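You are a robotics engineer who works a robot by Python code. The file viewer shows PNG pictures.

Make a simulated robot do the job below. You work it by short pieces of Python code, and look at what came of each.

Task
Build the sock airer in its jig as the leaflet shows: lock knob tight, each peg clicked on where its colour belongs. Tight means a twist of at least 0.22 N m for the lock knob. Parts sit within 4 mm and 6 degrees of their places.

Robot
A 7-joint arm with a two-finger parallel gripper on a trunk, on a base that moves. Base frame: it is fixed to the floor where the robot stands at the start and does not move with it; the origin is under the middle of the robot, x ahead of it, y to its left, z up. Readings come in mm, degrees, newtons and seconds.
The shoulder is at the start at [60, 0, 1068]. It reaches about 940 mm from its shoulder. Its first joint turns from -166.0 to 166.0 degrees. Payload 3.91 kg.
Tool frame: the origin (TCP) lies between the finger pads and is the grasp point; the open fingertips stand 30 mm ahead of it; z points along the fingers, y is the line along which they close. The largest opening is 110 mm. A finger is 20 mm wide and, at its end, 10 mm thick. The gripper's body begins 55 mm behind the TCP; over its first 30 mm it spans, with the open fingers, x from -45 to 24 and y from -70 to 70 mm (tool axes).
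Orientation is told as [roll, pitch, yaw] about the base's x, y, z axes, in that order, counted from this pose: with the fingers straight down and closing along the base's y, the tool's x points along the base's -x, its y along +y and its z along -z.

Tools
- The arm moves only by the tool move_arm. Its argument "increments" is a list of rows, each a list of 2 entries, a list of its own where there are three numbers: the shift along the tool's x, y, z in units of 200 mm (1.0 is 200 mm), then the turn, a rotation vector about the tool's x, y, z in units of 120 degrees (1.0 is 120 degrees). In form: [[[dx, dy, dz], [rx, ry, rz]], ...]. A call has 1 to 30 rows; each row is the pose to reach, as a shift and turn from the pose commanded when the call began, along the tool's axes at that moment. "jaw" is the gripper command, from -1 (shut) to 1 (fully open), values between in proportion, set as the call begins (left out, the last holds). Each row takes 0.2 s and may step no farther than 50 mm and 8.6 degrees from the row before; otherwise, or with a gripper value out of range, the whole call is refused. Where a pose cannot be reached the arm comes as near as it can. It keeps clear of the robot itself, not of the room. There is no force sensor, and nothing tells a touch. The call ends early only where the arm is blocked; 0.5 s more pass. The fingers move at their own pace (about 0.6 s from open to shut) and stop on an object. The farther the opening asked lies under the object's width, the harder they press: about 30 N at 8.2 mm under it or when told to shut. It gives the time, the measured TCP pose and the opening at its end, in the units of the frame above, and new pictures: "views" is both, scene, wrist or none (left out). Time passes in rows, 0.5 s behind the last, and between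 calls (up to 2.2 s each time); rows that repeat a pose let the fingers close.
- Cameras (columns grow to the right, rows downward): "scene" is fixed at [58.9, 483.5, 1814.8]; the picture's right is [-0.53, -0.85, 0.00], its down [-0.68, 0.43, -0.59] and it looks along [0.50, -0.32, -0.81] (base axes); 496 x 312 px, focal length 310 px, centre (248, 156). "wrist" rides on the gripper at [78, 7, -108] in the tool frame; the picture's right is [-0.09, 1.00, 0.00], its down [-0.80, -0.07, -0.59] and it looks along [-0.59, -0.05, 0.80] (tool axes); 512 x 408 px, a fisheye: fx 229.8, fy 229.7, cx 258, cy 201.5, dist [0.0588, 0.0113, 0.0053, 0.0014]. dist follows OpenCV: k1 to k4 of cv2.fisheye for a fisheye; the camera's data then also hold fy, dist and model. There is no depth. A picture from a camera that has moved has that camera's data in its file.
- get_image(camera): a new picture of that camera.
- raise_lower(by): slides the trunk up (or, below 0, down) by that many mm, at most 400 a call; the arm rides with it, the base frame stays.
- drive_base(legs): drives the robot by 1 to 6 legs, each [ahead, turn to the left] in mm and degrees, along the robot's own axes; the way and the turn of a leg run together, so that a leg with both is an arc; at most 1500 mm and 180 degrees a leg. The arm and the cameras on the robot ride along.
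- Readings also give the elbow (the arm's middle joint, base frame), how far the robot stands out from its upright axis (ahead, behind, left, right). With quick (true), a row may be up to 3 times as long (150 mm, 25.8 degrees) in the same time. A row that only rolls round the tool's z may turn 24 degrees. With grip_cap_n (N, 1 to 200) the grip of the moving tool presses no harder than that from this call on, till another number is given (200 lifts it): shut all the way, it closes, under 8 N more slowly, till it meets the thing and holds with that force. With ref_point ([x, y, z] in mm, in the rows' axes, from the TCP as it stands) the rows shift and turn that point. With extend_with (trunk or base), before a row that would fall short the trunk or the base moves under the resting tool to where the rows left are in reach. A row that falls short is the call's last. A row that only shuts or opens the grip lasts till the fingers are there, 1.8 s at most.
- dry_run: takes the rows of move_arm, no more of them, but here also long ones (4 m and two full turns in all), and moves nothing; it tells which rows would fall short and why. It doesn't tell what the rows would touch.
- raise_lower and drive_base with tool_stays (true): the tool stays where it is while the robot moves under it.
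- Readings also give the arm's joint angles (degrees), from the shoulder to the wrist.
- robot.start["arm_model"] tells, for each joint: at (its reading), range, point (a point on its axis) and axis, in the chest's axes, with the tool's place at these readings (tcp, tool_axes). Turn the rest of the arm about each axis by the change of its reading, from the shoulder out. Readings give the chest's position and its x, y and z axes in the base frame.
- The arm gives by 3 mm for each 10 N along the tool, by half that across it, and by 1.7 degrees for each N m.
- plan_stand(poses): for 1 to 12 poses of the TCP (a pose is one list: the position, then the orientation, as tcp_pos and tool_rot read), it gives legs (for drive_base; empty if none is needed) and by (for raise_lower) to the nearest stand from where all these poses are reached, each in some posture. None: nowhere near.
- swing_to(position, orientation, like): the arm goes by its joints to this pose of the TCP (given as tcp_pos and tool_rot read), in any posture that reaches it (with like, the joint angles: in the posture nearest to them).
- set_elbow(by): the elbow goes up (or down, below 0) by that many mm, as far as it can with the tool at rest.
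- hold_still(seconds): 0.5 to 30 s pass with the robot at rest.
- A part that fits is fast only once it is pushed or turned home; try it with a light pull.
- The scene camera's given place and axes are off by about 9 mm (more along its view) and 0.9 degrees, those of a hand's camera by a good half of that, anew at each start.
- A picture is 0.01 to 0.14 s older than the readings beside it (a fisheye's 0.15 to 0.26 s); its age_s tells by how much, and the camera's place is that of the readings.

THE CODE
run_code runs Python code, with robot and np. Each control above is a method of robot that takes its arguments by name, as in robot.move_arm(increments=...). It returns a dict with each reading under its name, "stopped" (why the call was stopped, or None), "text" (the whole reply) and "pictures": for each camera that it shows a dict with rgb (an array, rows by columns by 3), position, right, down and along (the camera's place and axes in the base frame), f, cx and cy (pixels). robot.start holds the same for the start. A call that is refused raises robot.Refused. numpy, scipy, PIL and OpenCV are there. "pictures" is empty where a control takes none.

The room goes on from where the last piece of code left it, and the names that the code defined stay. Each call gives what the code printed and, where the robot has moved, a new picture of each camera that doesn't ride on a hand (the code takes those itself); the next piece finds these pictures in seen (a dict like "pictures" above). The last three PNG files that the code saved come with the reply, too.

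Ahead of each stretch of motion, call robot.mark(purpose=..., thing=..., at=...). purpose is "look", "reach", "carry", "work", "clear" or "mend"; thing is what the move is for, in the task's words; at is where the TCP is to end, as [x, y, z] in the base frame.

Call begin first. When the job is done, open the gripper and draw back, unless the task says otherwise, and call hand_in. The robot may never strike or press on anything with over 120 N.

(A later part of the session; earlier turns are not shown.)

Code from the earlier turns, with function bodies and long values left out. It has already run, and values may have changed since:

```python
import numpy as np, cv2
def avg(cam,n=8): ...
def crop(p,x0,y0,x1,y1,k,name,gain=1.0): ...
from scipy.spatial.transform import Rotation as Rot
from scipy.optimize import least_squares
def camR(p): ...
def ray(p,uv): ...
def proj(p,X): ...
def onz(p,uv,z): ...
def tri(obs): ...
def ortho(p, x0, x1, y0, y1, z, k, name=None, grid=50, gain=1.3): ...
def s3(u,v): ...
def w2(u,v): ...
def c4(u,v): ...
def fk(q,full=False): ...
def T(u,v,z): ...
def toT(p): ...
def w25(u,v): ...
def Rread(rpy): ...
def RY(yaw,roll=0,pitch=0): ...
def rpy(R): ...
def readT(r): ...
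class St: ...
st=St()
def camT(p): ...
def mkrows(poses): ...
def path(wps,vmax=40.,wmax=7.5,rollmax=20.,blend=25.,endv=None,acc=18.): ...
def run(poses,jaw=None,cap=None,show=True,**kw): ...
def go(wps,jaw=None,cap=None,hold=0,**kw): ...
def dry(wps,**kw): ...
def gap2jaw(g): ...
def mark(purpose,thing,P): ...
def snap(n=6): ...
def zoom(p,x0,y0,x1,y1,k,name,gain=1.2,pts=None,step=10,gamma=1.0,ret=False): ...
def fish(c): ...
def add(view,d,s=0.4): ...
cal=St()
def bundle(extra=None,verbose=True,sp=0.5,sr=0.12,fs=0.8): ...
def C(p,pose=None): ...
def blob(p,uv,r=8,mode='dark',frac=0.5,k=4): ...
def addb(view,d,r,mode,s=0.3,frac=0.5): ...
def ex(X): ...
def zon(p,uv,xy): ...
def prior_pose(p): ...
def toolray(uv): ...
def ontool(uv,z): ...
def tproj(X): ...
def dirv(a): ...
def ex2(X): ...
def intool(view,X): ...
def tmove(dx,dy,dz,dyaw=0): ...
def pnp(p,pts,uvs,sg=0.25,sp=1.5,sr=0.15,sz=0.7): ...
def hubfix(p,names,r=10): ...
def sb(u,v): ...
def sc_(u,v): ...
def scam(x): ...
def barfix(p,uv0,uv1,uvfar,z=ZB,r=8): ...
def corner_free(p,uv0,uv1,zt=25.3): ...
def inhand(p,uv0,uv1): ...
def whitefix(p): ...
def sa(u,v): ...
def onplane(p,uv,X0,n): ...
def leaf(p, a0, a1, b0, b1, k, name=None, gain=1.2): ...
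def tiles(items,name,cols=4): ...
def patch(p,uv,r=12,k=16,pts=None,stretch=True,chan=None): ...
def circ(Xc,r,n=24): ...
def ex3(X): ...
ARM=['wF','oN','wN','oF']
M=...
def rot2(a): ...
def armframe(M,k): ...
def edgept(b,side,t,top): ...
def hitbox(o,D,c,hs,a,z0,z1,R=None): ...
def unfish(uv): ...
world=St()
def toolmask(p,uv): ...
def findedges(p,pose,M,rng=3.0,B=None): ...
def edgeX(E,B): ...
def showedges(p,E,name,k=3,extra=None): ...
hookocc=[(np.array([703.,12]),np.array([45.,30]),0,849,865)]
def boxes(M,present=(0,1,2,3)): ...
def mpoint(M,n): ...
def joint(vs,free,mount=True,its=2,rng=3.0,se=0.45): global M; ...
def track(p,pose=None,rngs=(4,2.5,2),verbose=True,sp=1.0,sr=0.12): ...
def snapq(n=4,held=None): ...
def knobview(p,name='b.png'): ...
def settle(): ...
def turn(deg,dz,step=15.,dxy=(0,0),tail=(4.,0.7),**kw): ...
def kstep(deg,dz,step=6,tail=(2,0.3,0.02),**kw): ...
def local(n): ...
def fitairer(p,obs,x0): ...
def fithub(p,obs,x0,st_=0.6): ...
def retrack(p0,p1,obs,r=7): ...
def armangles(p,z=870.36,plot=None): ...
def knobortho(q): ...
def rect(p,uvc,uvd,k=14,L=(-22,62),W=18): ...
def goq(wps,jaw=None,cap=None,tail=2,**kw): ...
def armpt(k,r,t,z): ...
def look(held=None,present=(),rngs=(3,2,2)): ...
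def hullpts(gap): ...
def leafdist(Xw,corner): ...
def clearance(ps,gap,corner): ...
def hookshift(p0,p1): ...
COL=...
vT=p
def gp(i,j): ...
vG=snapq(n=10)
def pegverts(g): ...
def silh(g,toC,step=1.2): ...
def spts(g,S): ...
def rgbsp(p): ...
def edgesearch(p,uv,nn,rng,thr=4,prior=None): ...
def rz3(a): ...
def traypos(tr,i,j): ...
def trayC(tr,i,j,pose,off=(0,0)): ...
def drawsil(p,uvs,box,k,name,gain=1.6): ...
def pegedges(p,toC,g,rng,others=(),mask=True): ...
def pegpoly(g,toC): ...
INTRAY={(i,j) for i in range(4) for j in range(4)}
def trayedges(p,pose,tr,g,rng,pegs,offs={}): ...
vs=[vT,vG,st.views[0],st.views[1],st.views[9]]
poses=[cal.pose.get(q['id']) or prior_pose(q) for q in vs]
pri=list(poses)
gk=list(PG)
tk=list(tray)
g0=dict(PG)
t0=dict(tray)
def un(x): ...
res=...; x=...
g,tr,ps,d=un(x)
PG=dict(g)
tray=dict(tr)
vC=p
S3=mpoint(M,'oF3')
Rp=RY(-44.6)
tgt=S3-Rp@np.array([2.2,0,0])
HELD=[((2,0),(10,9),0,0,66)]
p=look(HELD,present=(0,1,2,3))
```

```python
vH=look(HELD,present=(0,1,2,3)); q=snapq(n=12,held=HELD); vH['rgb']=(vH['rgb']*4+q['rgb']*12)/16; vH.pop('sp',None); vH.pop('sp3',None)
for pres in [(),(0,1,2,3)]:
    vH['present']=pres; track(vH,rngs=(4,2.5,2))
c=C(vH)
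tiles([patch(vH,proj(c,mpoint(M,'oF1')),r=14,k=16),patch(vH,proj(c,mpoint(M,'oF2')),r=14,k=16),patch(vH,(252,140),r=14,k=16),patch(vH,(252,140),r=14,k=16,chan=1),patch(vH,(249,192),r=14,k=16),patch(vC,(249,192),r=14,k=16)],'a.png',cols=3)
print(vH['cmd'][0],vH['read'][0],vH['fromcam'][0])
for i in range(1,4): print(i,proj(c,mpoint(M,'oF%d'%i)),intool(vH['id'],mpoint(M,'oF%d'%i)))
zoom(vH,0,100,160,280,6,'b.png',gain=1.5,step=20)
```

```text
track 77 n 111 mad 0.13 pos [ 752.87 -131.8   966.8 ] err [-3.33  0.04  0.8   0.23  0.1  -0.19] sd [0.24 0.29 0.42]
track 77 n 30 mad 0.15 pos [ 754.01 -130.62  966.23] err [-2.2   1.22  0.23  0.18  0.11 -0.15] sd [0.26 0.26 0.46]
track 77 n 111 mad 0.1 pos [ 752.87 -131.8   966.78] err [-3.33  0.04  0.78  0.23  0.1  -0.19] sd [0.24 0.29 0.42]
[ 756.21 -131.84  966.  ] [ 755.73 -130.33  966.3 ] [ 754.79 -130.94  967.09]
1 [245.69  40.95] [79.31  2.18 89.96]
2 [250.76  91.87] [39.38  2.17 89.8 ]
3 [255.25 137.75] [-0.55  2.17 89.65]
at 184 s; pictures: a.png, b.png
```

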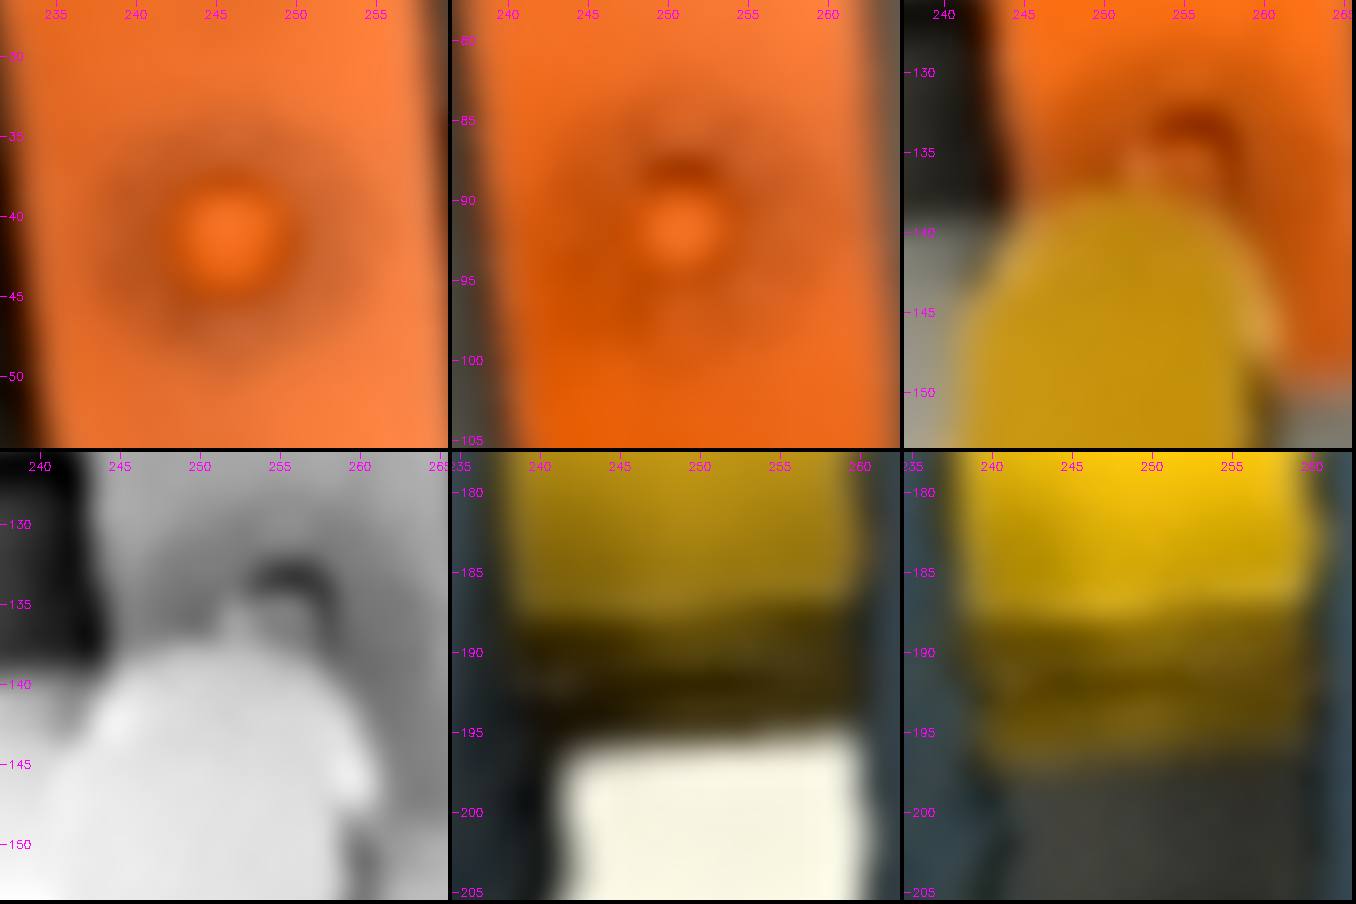

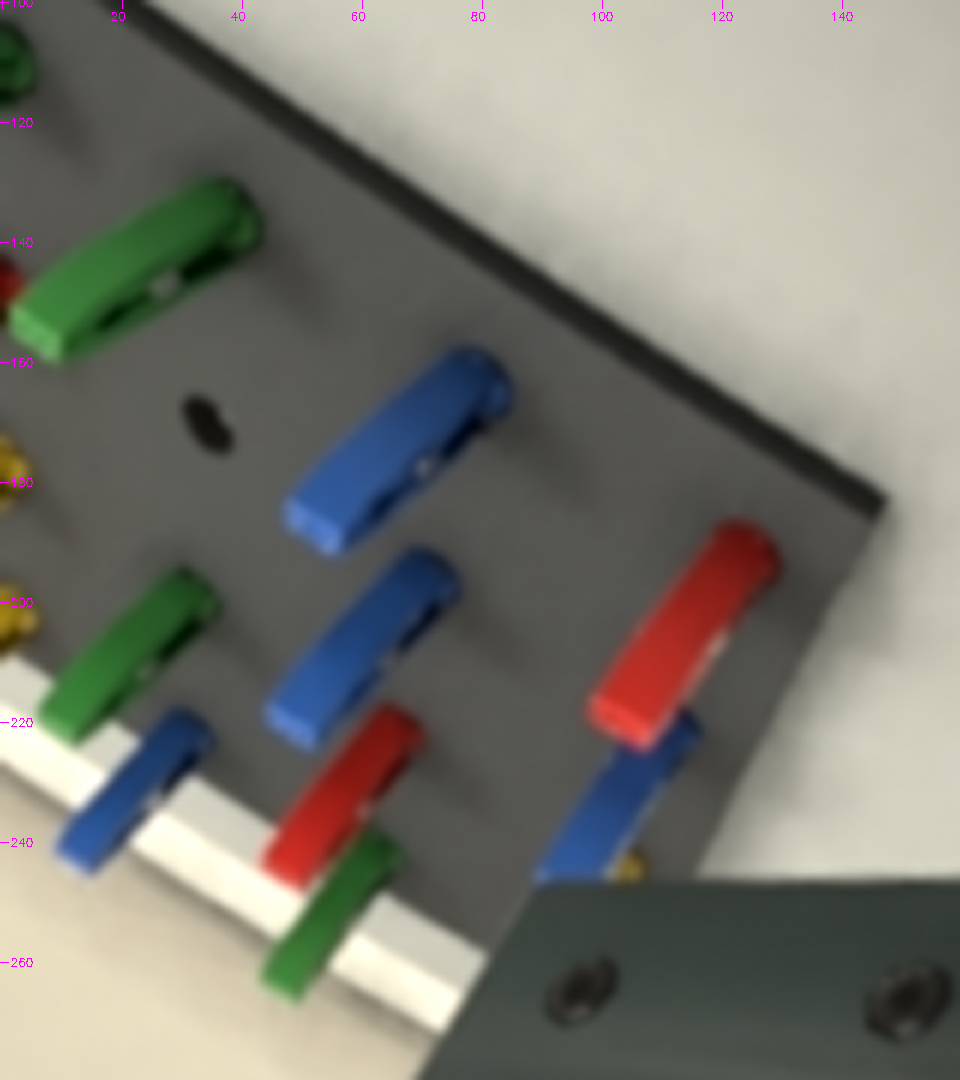

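```python
PGT=dict(PG)   # as seen in the tray
def pegverts(g):
    body=np.array([[sx*w,sy*g['t'],z] for w,z in ((g['w0'],g['z0']),(g['w1'],g['z1']),(g['w2'],g['H'])) for sx in (1,-1) for sy in (1,-1)])
    a=np.arange(32)*np.pi/16
    base=np.array([[r*np.cos(x),r*np.sin(x),z] for r,z in ((g.get('rl',g['rb']),-g.get('d',0)),(g['rb'],g['hb'])) for x in a])
    return np.vstack([body,base])
FL=np.diag([1.,-1,-1])
def handC(x,y,z,pitch=0,roll=0):
    Rr=Rot.from_euler('yx',[pitch,roll],degrees=True).as_matrix()
    return lambda X:((X@FL)@Rr.T+np.array([x,y,z])-cal.CP)@cal.CR
items=[]
for rl,d in [(8,7),(7.5,7.8),(7,9)]:
    g=dict(PGT,rl=rl,d=d); S,uv,nn=silh(g,handC(2.25,0,54.2),step=0.8)
    items.append(patch(vH,(251,146),r=14,k=16,pts=uv)); 
    e,gm=edgesearch(vH,uv,nn,1.5,thr=2); m=(uv[:,1]<152)
    print(rl,d,np.round(np.c_[uv[m],e[m]],1).tolist())
for v in (vG,vC,vH): items.append(patch(v,(251,146),r=14,k=16,pts=silh(PGT,handC(2.25,0.85 if v is vG else 0,54.2))[1]))
tiles(items,'a.png',cols=3)
```

```text
8 7 [[240.6, 150.4, -0.6], [240.8, 149.4, -0.5], [241.0, 148.4, -0.2], [241.1, 147.4, -0.2], [241.3, 146.5, -0.1], [241.5, 145.6, -0.1], [241.8, 144.6, -0.0], [242.2, 143.8, -0.1], [242.6, 142.9, -0.1], [243.2, 142.1, 0.0], [243.8, 141.3, 0.5], [244.6, 140.7, 1.0], [245.4, 140.0, nan], [246.3, 139.5, nan], [247.2, 139.0, 0.8], [248.2, 138.7, 0.9], [249.2, 138.4, 0.9], [250.2, 138.2, 0.8], [251.3, 138.1, 0.4], [252.3, 138.1, 0.5], [253.4, 138.2, 0.6], [254.4, 138.4, 0.6], [255.4, 138.7, 0.6], [256.4, 139.1, 0.7], [257.3, 139.6, 0.6], [258.2, 140.1, 0.2], [259.0, 140.8, 0.0], [259.7, 141.5, -0.2], [260.4, 142.2, -0.5], [260.9, 143.0, -0.7], [261.4, 143.9, -0.8], [261.8, 144.8, -0.9], [262.1, 145.7, -0.9], [262.3, 146.7, -0.9], [262.4, 147.6, -1.0], [262.5, 148.6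, nan], [262.5, 149.5, nan], [262.6, 150.5, -1.5], [262.7, 151.6, -1.4], [240.5, 151.4, -0.6]]
7.5 7.8 [[240.6, 150.4, -0.6], [240.8, 149.4, -0.5], [241.0, 148.5, -0.2], [241.3, 147.7, 0.0], [242.8, 143.6, 0.4], [243.3, 142.8, 0.4], [243.8, 142.1, 0.6], [244.4, 141.4, 1.1], [245.1, 140.7, 1.6], [245.8, 140.2, nan], [246.6, 139.6, nan], [247.5, 139.2, 1.1], [248.4, 138.9, 1.1], [249.4, 138.6, 1.2], [250.3, 138.4, 1.0], [251.3, 138.4, 0.7], [252.3, 138.4, 0.7], [253.3, 138.5, 0.8], [254.3, 138.6, 0.8], [255.2, 138.9, 0.8], [256.1, 139.3, 0.9], [257.0, 139.7, 1.0], [257.8, 140.2, 0.6], [258.5, 140.8, 0.4], [259.2, 141.5, 0.3], [259.8, 142.2, 0.0], [260.4, 142.9, -0.2], [260.8, 143.7, -0.3], [261.2, 144.6, -0.4], [261.4, 145.4, -0.3], [261.6, 146.2, -0.4], [261.8, 147.0, -0.4], [262.0, 147.8, -0.3], [262.2, 148.7, nan], [262.4, 149.6, -1.5], [262.6, 150.6, -1.4], [262.7, 151.6, -1.4], [240.5, 151.4, -0.6]]
7 9 [[240.6, 150.4, -0.6], [240.8, 149.4, -0.5], [241.1, 148.5, -0.2], [241.5, 147.5, 0.2], [243.1, 144.1, 0.9], [243.5, 143.3, 0.8], [243.9, 142.5, 0.9], [244.4, 141.8, 1.1], [245.0, 141.2, nan], [245.6, 140.6, nan], [246.3, 140.1, nan], [247.1, 139.6, 1.5], [247.9, 139.2, 1.3], [248.7, 138.9, 1.2], [249.6, 138.6, 1.2], [250.5, 138.5, 1.0], [251.4, 138.4, 0.7], [252.3, 138.4, 0.8], [253.2, 138.5, 0.9], [254.1, 138.7, 0.9], [255.0, 138.9, 0.9], [255.8, 139.3, 1.0], [256.6, 139.7, 1.2], [257.4, 140.1, 0.9], [258.1, 140.7, 0.6], [258.7, 141.3, 0.6], [259.3, 141.9, 0.5], [259.8, 142.7, 0.3], [260.2, 143.4, 0.1], [260.5, 144.2, 0.1], [260.8, 145.0, 0.1], [261.1, 145.9, 0.1], [261.5, 146.8, -0.0], [261.8, 147.7, -0.0], [262.1, 148.6, -1.6], [262.4, 149.6, -1.5], [262.6, 150.6, -1.4], [262.7, 151.6, -1.4], [240.5, 151.4, -0.6]]
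at 184 s; pictures: a.png
```

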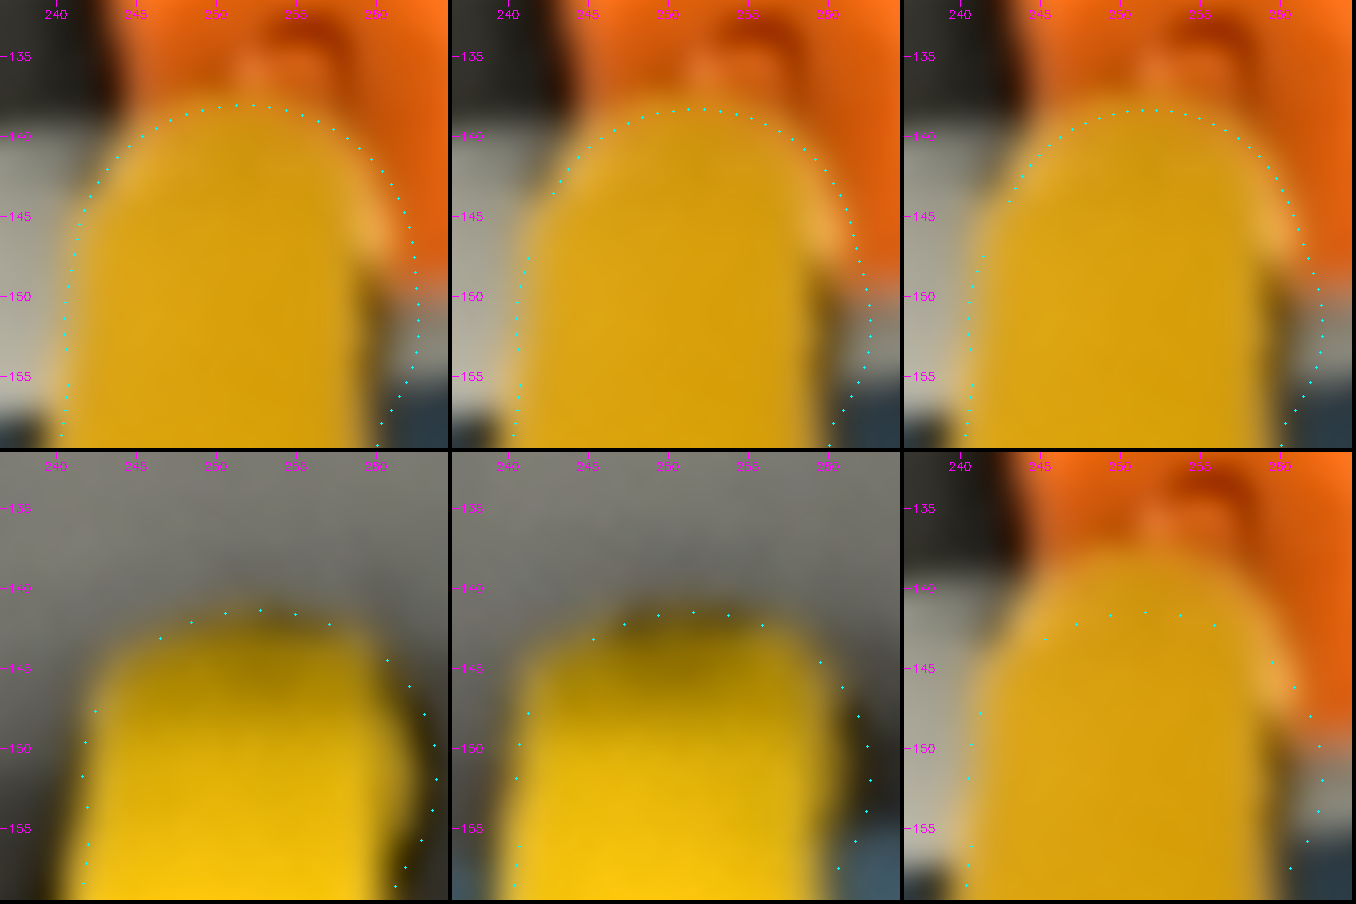

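```python
PG=dict(PGT,rb=7.4,rl=7.4,d=9.0)
goq([tmove(-3.1,2.1,-14),tmove(-3.1,2.1,-23.5)],blend=6,tail=1)
HELD=[((2,0),(10,9),0,0,66)]
p=look(HELD,present=(3,)); v1=p; c=C(p)
for i in range(1,4): print(i,proj(c,mpoint(M,'oF%d'%i)),intool(p['id'],mpoint(M,'oF%d'%i)))
pts=np.vstack([proj(c,circ(mpoint(M,'oF%d'%i),3,12)) for i in (1,2)]+[proj(c,circ(mpoint(M,'oF3'),7.4,24))])
tiles([patch(p,proj(c,mpoint(M,'oF1')),r=14,k=14,pts=pts),patch(p,proj(c,mpoint(M,'oF2')),r=14,k=14,pts=pts),patch(p,(252,145),r=21,k=14,pts=pts)],'a.png',cols=3)
```

```text
t185.0 n4 cmd [ 759.89 -132.52  942.5 ] [  0.    0.  -44.6] err [-0.69  0.41 -0.3 ] [ 0.21 -0.07 -0.3 ] gap 11.1 q [-26.5, 43.2, -33.0, 90.7, 27.4, 54.4, 29.1] trunk 97.0
track 79 n 93 mad 0.09 pos [ 758.25 -132.45  943.35] err [-1.63  0.07  0.85  0.11  0.08 -0.29] sd [0.2  0.19 0.33]
1 [238.2   33.41] [83.79 -1.17 66.41]
2 [244.61  91.72] [43.86 -1.11 66.32]
3 [250.35 143.51] [ 3.93 -1.05 66.22]
at 185 s; pictures: scene, a.png
```

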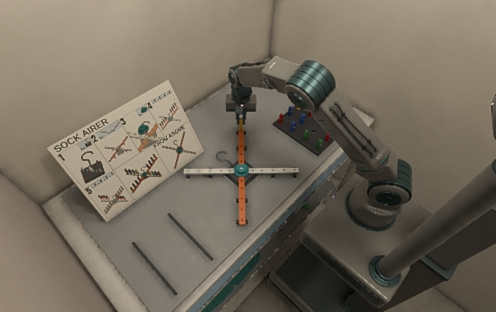

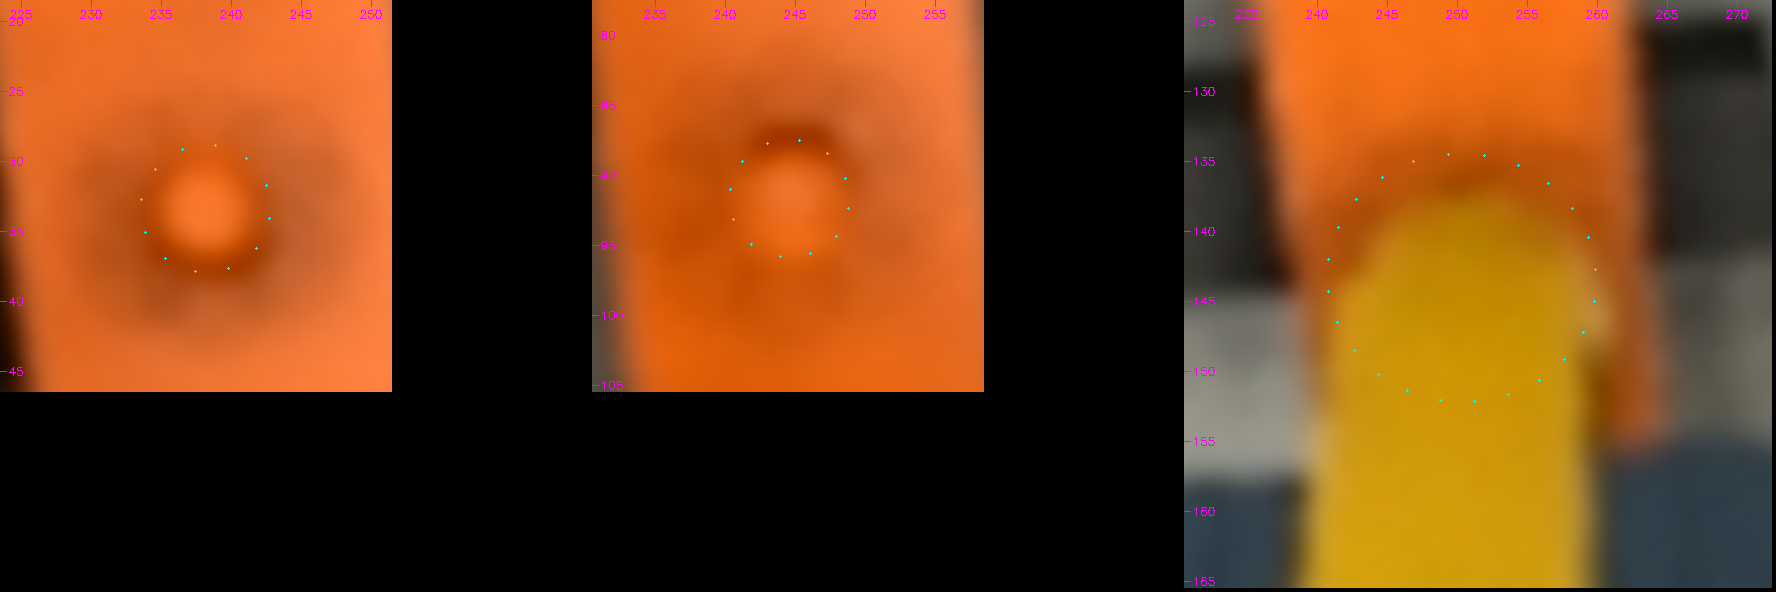

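```python
def report(p,name,show=True,img='a.png',base=None):
    c=C(p); X=intool(p['id'],mpoint(M,name)); print(name,'in tool',X)
    if show:
        k=name[:2]; pts=np.vstack([proj(c,circ(mpoint(M,k+str(i)),3,12)) for i in range(4)]+[proj(c,circ(np.r_[mpoint(M,name)[:2],M['zt']],7.4,24))])
        it=[patch(p,uv,r=14,k=14,pts=pts) for uv in [proj(c,mpoint(M,k+str(i))) for i in range(4)] if 14<uv[1]<115]
        tiles(it+[patch(p,(251,150),r=21,k=14,pts=pts)],img,cols=4)
    return X
run([tmove(1.4,-1.05,-1.0),tmove(1.4,-1.05,-2.5),tmove(1.4,-1.05,-2.7)])
p=look(HELD,present=(3,)); v2=p; report(p,'oF3')
```

```text
t185.7 n3 cmd [ 758.15 -132.28  939.8 ] [  0.    0.  -44.6] err [0.75 0.66 0.2 ] [ 0.21  0.07 -0.2 ] gap 11.1 q [-26.5, 43.1, -32.9, 91.2, 27.5, 53.8, 28.9] trunk 97.0
track 80 n 100 mad 0.15 pos [ 756.94 -132.32  941.11] err [-1.22 -0.03  1.31  0.3  -0.03 -0.19] sd [0.19 0.32 0.37]
oF3 in tool [ 2.84 -0.44 63.98]
at 186 s; pictures: scene
```

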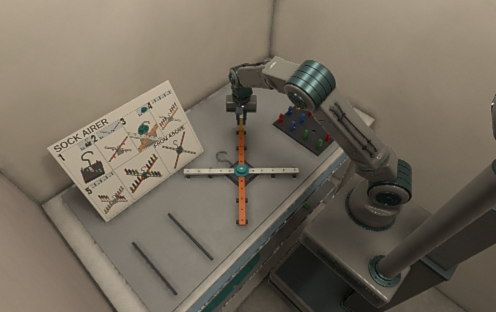

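```python
mark('work','yellow peg',[st.P[0],st.P[1],929])
run([tmove(0.3,-0.4,-1.5),tmove(0.3,-0.4,-4),tmove(0.3,-0.4,-6),tmove(0.3,-0.4,-6.5)])
p=look(HELD,present=(3,)); v3=p; report(p,'oF3',img='b.png')
```

```text
t186.8 n4 cmd [ 757.66 -132.36  933.3 ] [  0.    0.  -44.6] err [-0.5   0.75  4.7 ] [ 0.14 -0.14 -0.3 ] gap 11.1 q [-26.4, 43.3, -32.7, 91.4, 27.7, 53.5, 28.8] trunk 97.0
track 81 n 100 mad 0.13 pos [ 756.7  -132.15  936.98] err [-0.96  0.2   3.68  0.27 -0.07 -0.09] sd [0.18 0.32 0.34]
oF3 in tool [ 2.63 -0.38 59.84]
at 187 s; pictures: scene
```

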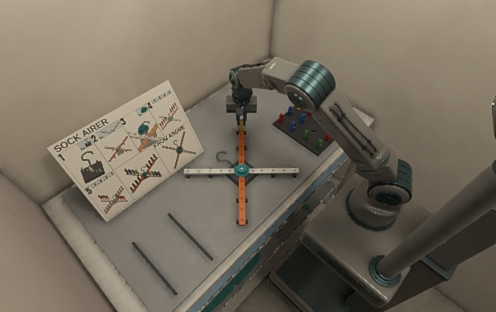

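```python
import os
print(os.getcwd(),[ (f,os.path.getmtime(f)) for f in os.listdir('.') if f.endswith('.png')][:10])
X=report(v3,'oF3',img='b.png')
tiles([patch(v,(251,165),r=36,k=6) for v in (v1,v2,v3)],'a.png',cols=3)
```

```text
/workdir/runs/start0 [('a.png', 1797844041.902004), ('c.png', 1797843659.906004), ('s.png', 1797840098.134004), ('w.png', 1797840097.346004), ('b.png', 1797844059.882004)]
oF3 in tool [ 2.63 -0.38 59.84]
at 187 s; pictures: a.png
```

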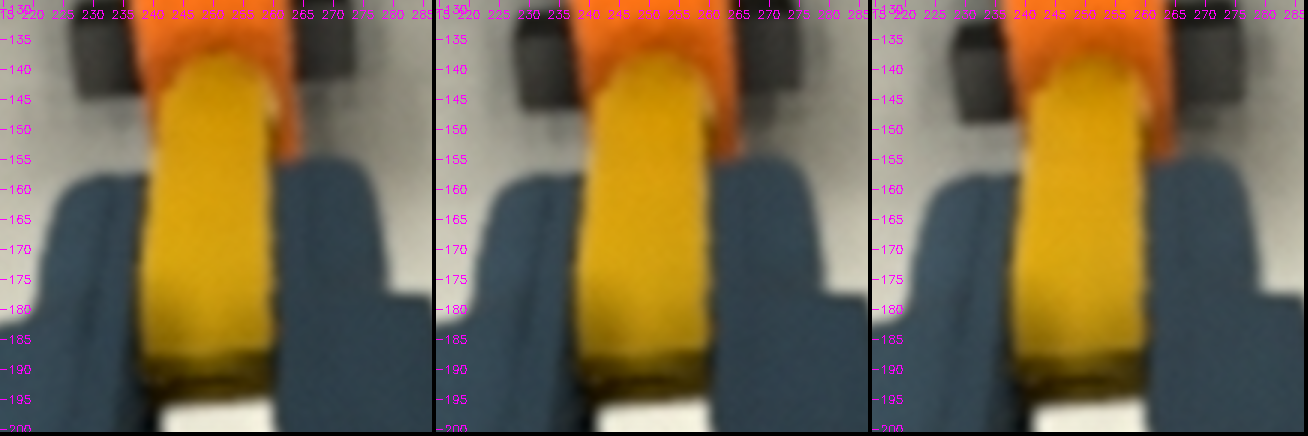

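```python
def report(p,name,show=True,img='a.png'):
    c=C(p); X=intool(p['id'],mpoint(M,name)); print(name,'in tool',X)
    if show:
        k=name[:2]; pts=np.vstack([proj(c,circ(mpoint(M,k+str(i)),3,12)) for i in range(4)]+[proj(c,circ(np.r_[mpoint(M,name)[:2],M['zt']],7.4,24))])
        it=[patch(p,uv,r=14,k=12,pts=pts) for uv in [proj(c,mpoint(M,k+str(i))) for i in range(4)] if 14<uv[1]<115]
        tiles(it[:2]+[patch(p,(251,165),r=36,k=7,pts=pts)],img,cols=3)
    return X
run([tmove(0.1,-0.2,-2.5),tmove(0.1,-0.2,-4.5),tmove(0.1,-0.2,-5)])
p=look(HELD,present=(3,)); v4=p; X=report(p,'oF3',img='b.png')
```

```text
t187.6 n3 cmd [ 757.45 -132.43  928.3 ] [  0.    0.  -44.6] err [0.42 0.34 7.1 ] [ 0.07 -0.07 -0.2 ] gap 11.1 q [-26.2, 43.6, -32.5, 91.5, 27.8, 53.1, 28.7] trunk 97.0
track 82 n 97 mad 0.15 pos [ 756.66 -132.13  933.87] err [-0.79  0.3   5.57  0.27 -0.06 -0.1 ] sd [0.18 0.35 0.36]
oF3 in tool [ 2.58 -0.34 56.73]
at 188 s; pictures: scene, b.png
```

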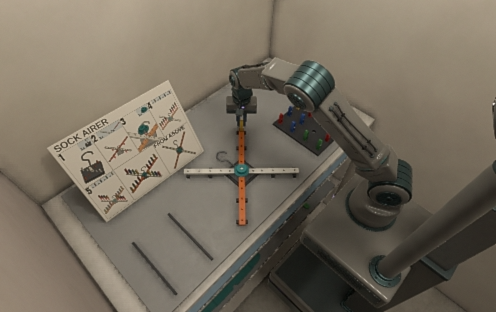

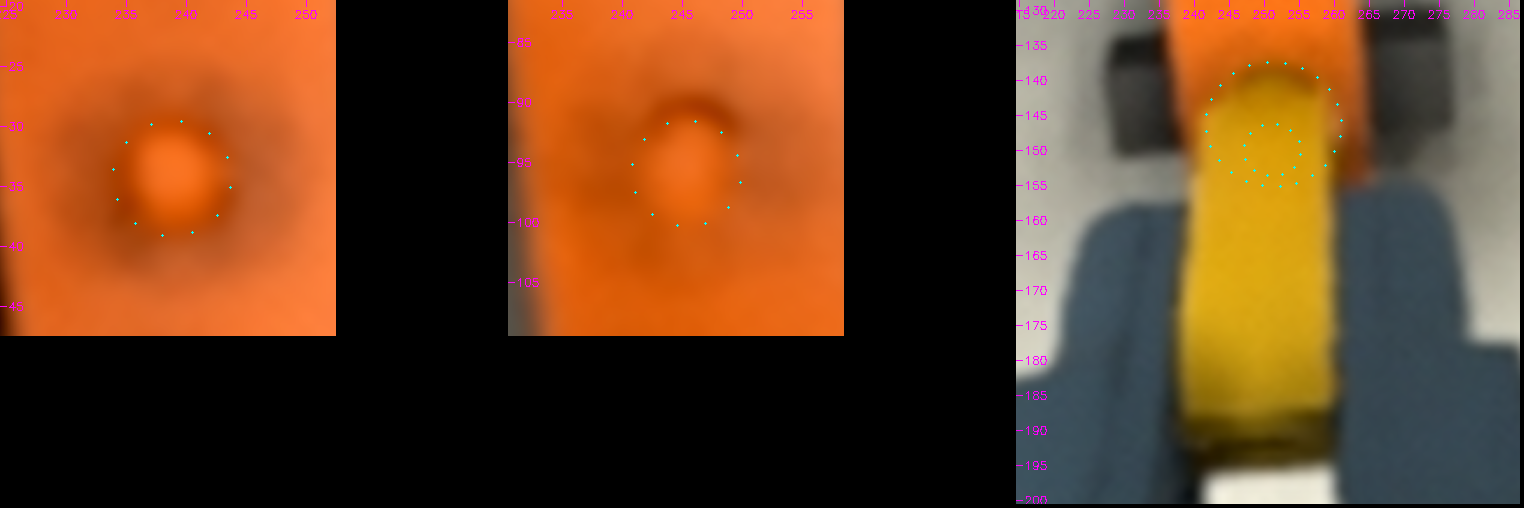

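```python
run([tmove(0,-0.1,-2.),tmove(0,-0.1,-3.6),tmove(0,-0.1,-4)])
p=look(HELD,present=(3,)); v5=p; X=report(p,'oF3',img='b.png')
```

```text
t188.5 n3 cmd [ 757.38 -132.5   924.3 ] [  0.    0.  -44.6] err [ 0.35  0.24 11.  ] [ 0.14 -0.28 -0.1 ] gap 11.1 q [-26.1, 43.6, -32.3, 91.5, 28.0, 52.9, 28.5] trunk 97.0
track 83 n 96 mad 0.16 pos [ 756.56 -132.24  933.49] err [-0.82  0.26  9.19  0.36 -0.19 -0.06] sd [0.18 0.39 0.37]
oF3 in tool [ 2.61 -0.35 56.36]
at 189 s; pictures: scene, b.png
```

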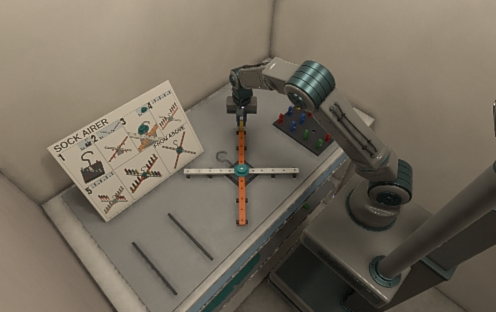

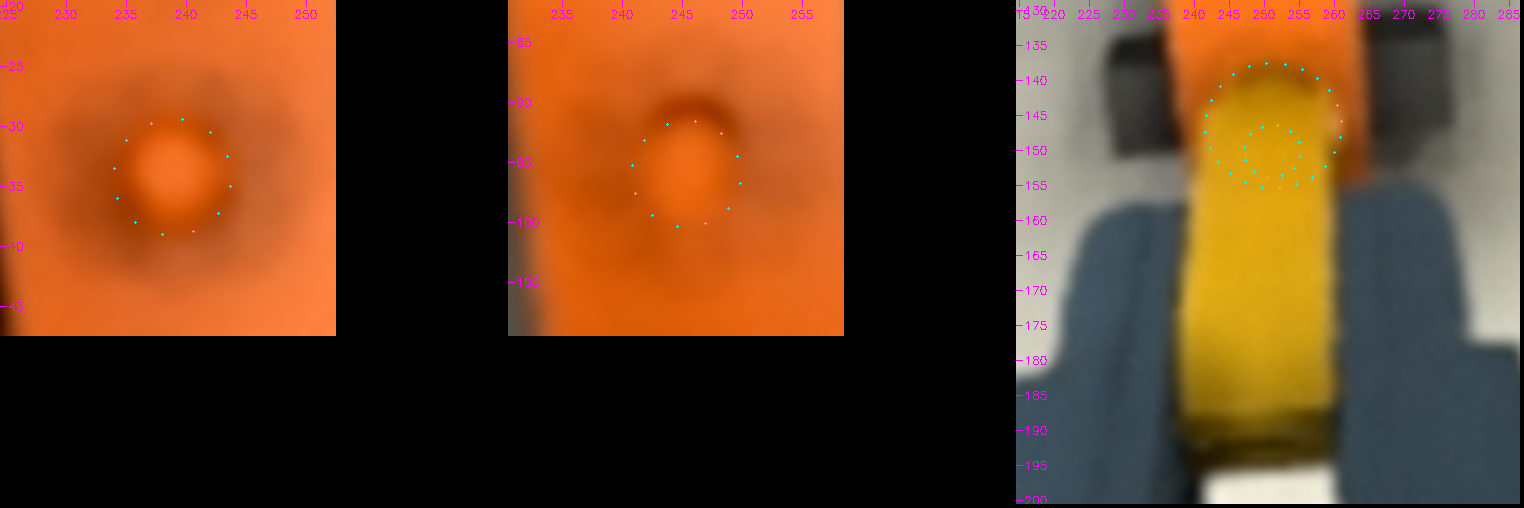

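```python
run([tmove(0,0,5),tmove(0,0,10.5),tmove(0,0,12),tmove(0,0,12)])
p=look(HELD,present=()); v6=p
def studuv(p,uv):
    out=np.array(uv,float)
    for it in range(2): out,d=blob(dict(rgb=np.dstack([p['rgb'][...,:2].mean(2)]*3)),out,r=5.5,mode='bright',frac=0.5)
    return out
for v in (v4,v5,v6):
    print([studuv(v,proj(C(v5),mpoint(M,'oF%d'%i))) for i in (1,2)])
tiles([patch(v,(251,150),r=36,k=8) for v in (v5,v6)]+[patch(v,(242,62),r=36,k=8) for v in (v5,v6)],'a.png',cols=2)
```

```text
t189.5 n4 cmd [ 757.38 -132.5   936.3 ] [  0.    0.  -44.6] err [-0.19  0.58 -1.3 ] [ 0.07  0.07 -0.3 ] gap 11.1 q [-26.3, 43.3, -32.5, 91.6, 27.5, 53.3, 28.9] trunk 97.0
track 84 n 28 mad 0.11 pos [ 756.57 -132.12  934.4 ] err [-0.81  0.38 -1.9   0.07  0.1  -0.26] sd [0.19 0.19 0.36]
[array([239.12,  33.86]), array([245.53,  96.07])]
[array([239.08,  33.7 ]), array([245.52,  96.26])]
[array([239.19,  33.75]), array([245.4 ,  96.35])]
at 189 s; pictures: scene, a.png
```

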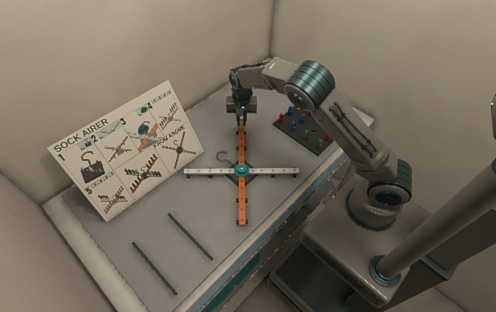

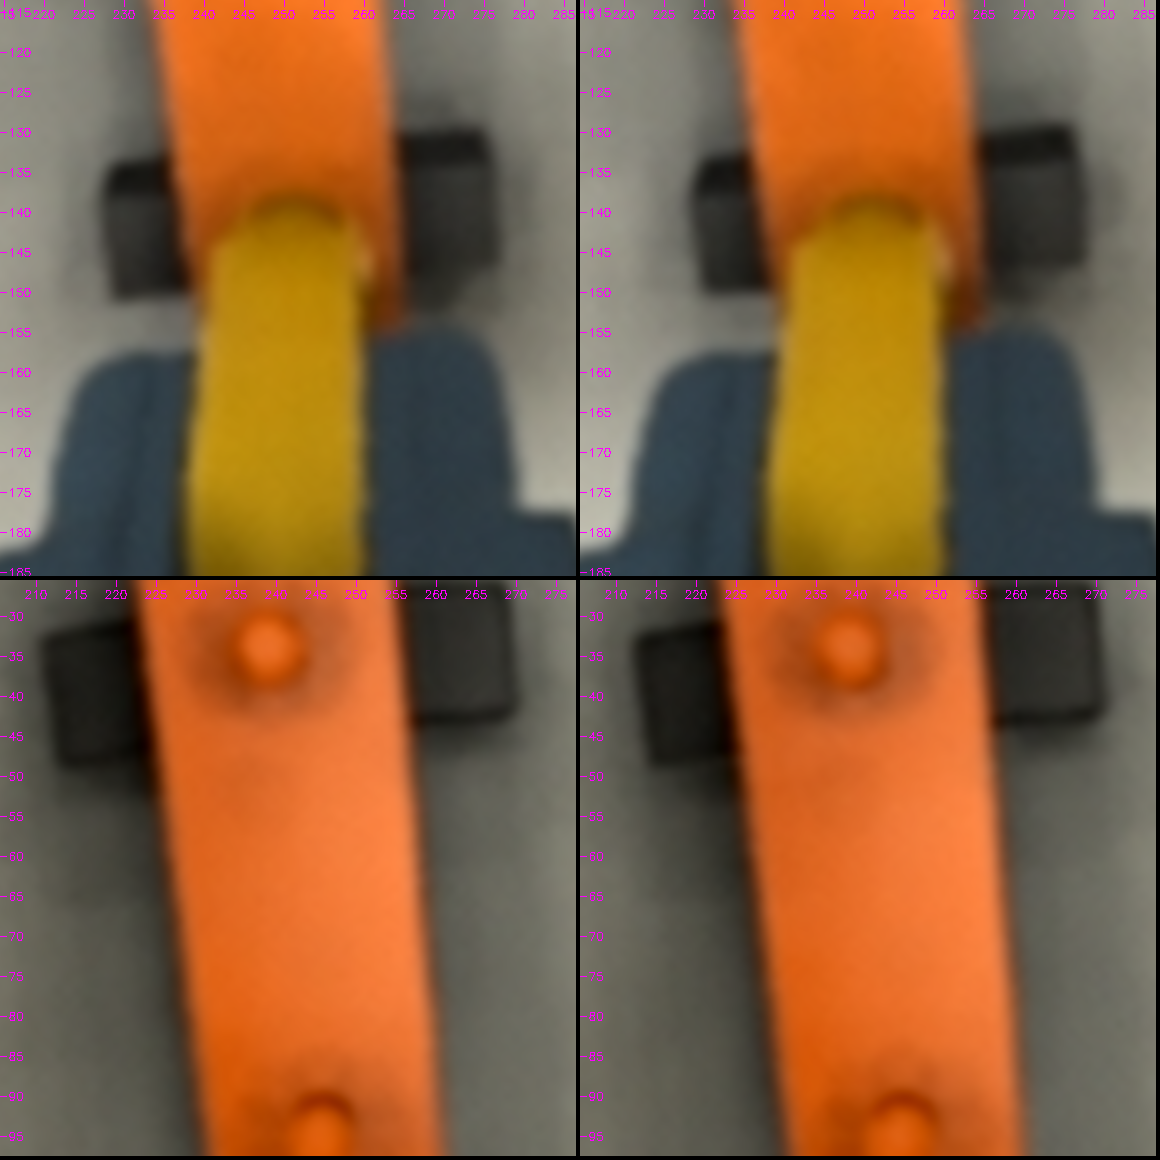

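```python
run([tmove(0,0,1.5),tmove(0,0,2.),tmove(0,0,2.)])
p=look(HELD,present=()); v7=p
for v in (v3,v4,v5,v6,v7):
    a=[studuv(v,proj(C(v5),mpoint(M,'oF%d'%i))) for i in (1,2)]; print(a,np.linalg.norm(a[0]-a[1]))
for v in (v5,v6,v7):
    v['present']=(); track(v)
tiles([patch(v,(251,150),r=36,k=8) for v in (v5,v7)]+[patch(v,(242,62),r=36,k=8) for v in (v5,v7)],'a.png',cols=2)
```

```text
t190.1 n3 cmd [ 757.38 -132.5   938.3 ] [  0.    0.  -44.6] err [ 2.02 -0.89 -1.9 ] [ 0.14 -0.14 -0.2 ] gap 11.1 q [-26.3, 43.2, -32.6, 91.4, 27.4, 53.5, 29.0] trunk 97.0
track 85 n 28 mad 0.11 pos [ 757.21 -132.34  936.84] err [-0.17  0.16 -1.46  0.12 -0.02 -0.24] sd [0.2  0.2  0.39]
[array([239.4 ,  34.13]), array([244.98,  94.85])] 60.97301090110385
[array([239.12,  33.86]), array([245.53,  96.07])] 62.536033208858804
[array([239.08,  33.7 ]), array([245.52,  96.26])] 62.89682148346736
[array([239.19,  33.75]), array([245.4 ,  96.35])] 62.903464649743825
[array([239.09,  33.76]), array([245.37,  96.21])] 62.7588256474487
track 83 n 26 mad 0.08 pos [ 756.88 -131.68  932.9 ] err [-0.5   0.82  8.6   0.16 -0.17 -0.16] sd [0.19 0.19 0.38]
track 84 n 28 mad 0.11 pos [ 756.57 -132.12  934.4 ] err [-0.81  0.38 -1.9   0.07  0.1  -0.26] sd [0.19 0.19 0.36]
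track 85 n 28 mad 0.11 pos [ 757.21 -132.34  936.84] err [-0.17  0.16 -1.46  0.12 -0.02 -0.24] sd [0.2  0.2  0.39]
at 190 s; pictures: scene, a.png
```

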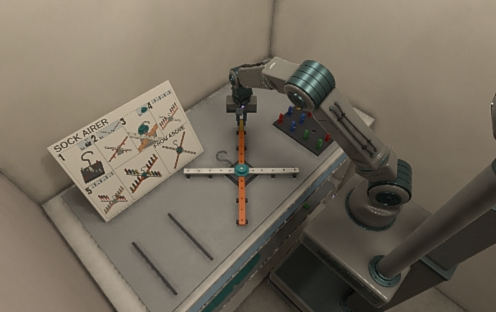

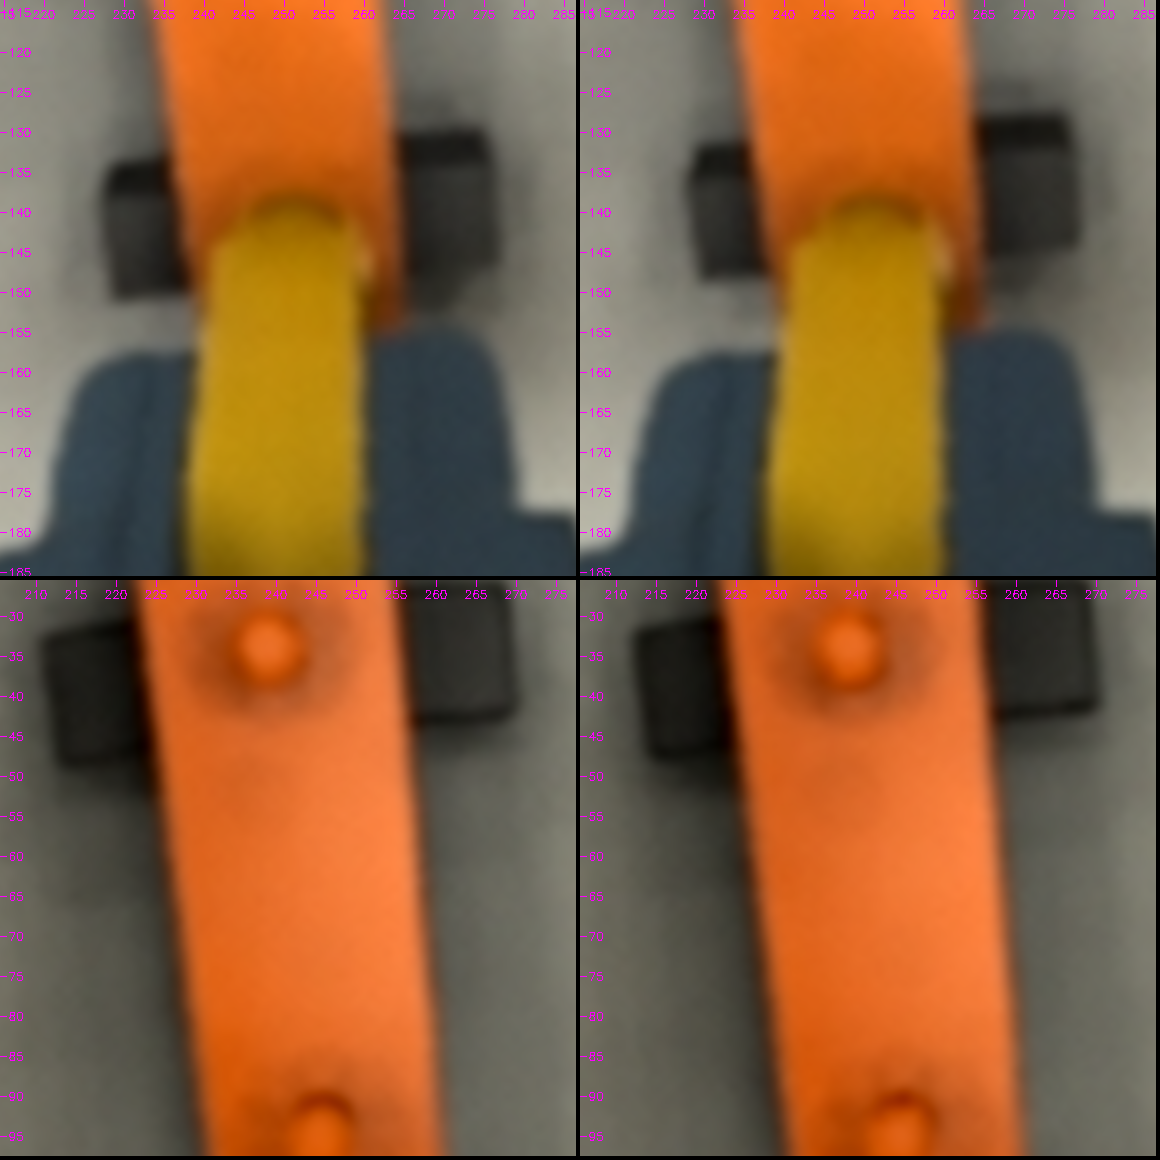

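```python
from scipy.optimize import linear_sum_assignment
INTRAY.discard((2,1)); PLACED={'oF3':'yellow'}
def setocc():
    o=[(np.array([M['hx'],M['hy']]),np.array([29.,29.]),M['a'],868,889)]
    for n in PLACED: k=ARM.index(n[:2]); o.append((mpoint(M,n)[:2],np.array([9.5,9.]),M['a']+90*k,869,933))
    return o
print(world.occ)
def blobobs(p,c,k):
    ob=[]
    for i in range(4):
        n=ARM[k]+str(i)
        if n in PLACED or n==p.get('target'): continue
        uv=proj(c,mpoint(M,n))
        if not(8<uv[1]<122 and 150<uv[0]<350): continue
        ob.append((n,studuv(p,uv)))
    return ob
def rel(p,k,rngs=(4,2.5,2),blobs=None,update=True,verbose=True,lift=False):
    """tool pose from jig and supports, with arm k free to shift in its play"""
    global M
    p['occ']=list(hookocc)+[o for o in setocc()]; pri=prior_pose(p); m0=dict(M); x=np.zeros(10); keys=['do%d'%k,'da%d'%k,'dr%d'%k]
    def un(x):
        m=dict(m0)
        for i,n in enumerate(keys): m[n]=m0.get(n,0)+x[6+i]
        return (pri[0]+x[:3],Rot.from_rotvec(np.radians(x[3:6])).as_matrix()@pri[1]),m
    for it,rng in enumerate(rngs):
        pose,m=un(x); B=boxes(m,(0,1,2,3)); E=findedges(p,pose,m,rng,B)
        E=E[(E[:,0]<9)|((E[:,0]==9+k)&(E[:,1]%2==1))]; isarm=(E[:,0]==9+k)
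        Mold=M; M=m; ob=(blobs or blobobs)(p,C(p,pose),k) if it>0 else []; M=Mold
        def f(x,parts=False):
            (P,R),m=un(x); Xe=edgeX(E,boxes(m,(0,1,2,3))); Xe[isarm,2]+=x[9]
            e=((tproj((Xe-P)@R)-E[:,4:6])*E[:,6:8]).sum(1)
            b=np.array([tproj((mpoint(m,n)+[0,0,x[9]]-P)@R)-uv for n,uv in ob]).ravel()
            if parts: return e,b
            return np.r_[e/0.4,b/0.2,x[:3]/np.array([1.3,1.3,1.0 if not lift else 4]),x[3:6]/0.12,x[6]/1.0,x[7]/0.5,x[8]/0.6,x[9]/(3 if lift else 1e-3)]
        x=least_squares(f,x,loss='soft_l1',f_scale=1.5).x
    pose,m=un(x); cal.pose[p['id']]=pose; p['E']=E; p['m']=m; e,b=f(x,True); p['lift']=x[9]
    p['err']=np.r_[pose[0]-p['cmd'][0],np.degrees(Rot.from_matrix(pose[1]@p['cmd'][1].T).as_rotvec())]
    if update: M=m
    X=(mpoint(m,p['target'])+[0,0,x[9]]-pose[0])@pose[1]; p['X']=X
    if verbose: print('rel',p['id'],'n',(~isarm).sum(),isarm.sum(),'mad %.2f'%np.median(np.abs(e)),'blobs',np.round(b,1),'err',p['err'],'arm',np.round([m[n] for n in keys],2),'lift %.1f'%x[9],'stud in tool',X)
    return X
PLACED={}
for v in (vH,v1,v2,v3,v4,v5):
    v['target']='oF3'; rel(v,3,update=(v is vH))
for v in (v6,v7):
    v['target']='oF3'; rel(v,3,update=False,lift=True)
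PLACED={'oF3':'yellow'}
SEQ=[('oF2','green'),('oF1','blue'),('oF0','red'),('oN0','red'),('oN1','blue'),('oN2','green'),('oN3','yellow'),('wF0','yellow'),('wF1','green'),('wF2','blue'),('wF3','red'),('wN3','red'),('wN2','blue'),('wN1','green'),('wN0','yellow')]
pegs=sorted(INTRAY); prev=['oF3']+[s[0] for s in SEQ[:-1]]
Cm=np.array([[np.linalg.norm((traypos(tray,*q)-mpoint(M,n))[:2])+np.linalg.norm((traypos(tray,*q)-mpoint(M,pv))[:2])+1e5*(COL[q[0]][q[1]]!=c) for q in pegs] for (n,c),pv in zip(SEQ,prev)])
r_,c_=linear_sum_assignment(Cm); PLAN=[(SEQ[a][0],SEQ[a][1],pegs[b]) for a,b in zip(r_,c_)]; print(PLAN,Cm[r_,c_].sum())
```

```text
[]
rel 77 n 30 86 mad 0.12 blobs [-0.2 -0.1  0.   0.1] err [-2.18  1.18  0.46  0.21  0.12 -0.14] arm [ 1.17 -0.13  0.11] lift -0.0 stud in tool [-0.65  2.3  89.33]
rel 79 n 29 75 mad 0.10 blobs [-0.   0.5 -0.2 -0.6] err [-0.46  1.24  0.55  0.12  0.04 -0.22] arm [ 1.3  -0.15  0.23] lift 0.0 stud in tool [ 3.73 -0.98 65.92]
rel 80 n 29 74 mad 0.13 blobs [-0.1  0.1  0.5 -0.1] err [-0.39  0.9   1.19  0.17  0.03 -0.23] arm [ 1.03 -0.27 -0.16] lift -0.0 stud in tool [ 2.98 -0.37 63.86]
rel 81 n 27 73 mad 0.12 blobs [-0.2  0.1  0.5 -0.1] err [-0.66  0.62  3.47  0.14 -0.02 -0.24] arm [ 0.75 -0.45 -0.26] lift -0.0 stud in tool [ 2.87 -0.38 59.64]
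rel 82 n 26 71 mad 0.13 blobs [-0.2  0.2 -0.1 -0.2] err [-0.44  0.78  5.16  0.13 -0.01 -0.21] arm [ 0.66 -0.36 -0.15] lift -0.0 stud in tool [ 2.71 -0.28 56.33]
rel 83 n 26 71 mad 0.13 blobs [-0.2  0.3 -0.1 -0.3] err [-0.45  0.8   8.86  0.19 -0.15 -0.16] arm [ 0.65 -0.34 -0.13] lift -0.0 stud in tool [ 2.72 -0.27 56.03]
rel 84 n 28 71 mad 0.11 blobs [ 0.   0.4  0.1 -0.6] err [-0.77  0.38 -2.01  0.07  0.12 -0.26] arm [ 0.47 -0.6  -0.14] lift 0.2 stud in tool [ 2.7  -0.37 56.94]
rel 85 n 28 73 mad 0.10 blobs [ 0.1  0.3  0.1 -0.7] err [-0.15  0.16 -1.56  0.12 -0.   -0.23] arm [ 0.72 -0.55  0.42] lift 2.1 stud in tool [ 2.79 -0.39 57.46]
[('oF2', 'green', (1, 3)), ('oF1', 'blue', (0, 1)), ('oF0', 'red', (0, 0)), ('oN0', 'red', (1, 2)), ('oN1', 'blue', (1, 0)), ('oN2', 'green', (3, 0)), ('oN3', 'yellow', (3, 2)), ('wF0', 'yellow', (0, 2)), ('wF1', 'green', (2, 2)), ('wF2', 'blue', (1, 1)), ('wF3', 'red', (0, 3)), ('wN3', 'red', (3, 1)), ('wN2', 'blue', (2, 3)), ('wN1', 'green', (2, 0)), ('wN0', 'yellow', (3, 3))] 11970.317313251784
at 190 s; pictures: none, as the robot has not moved
```

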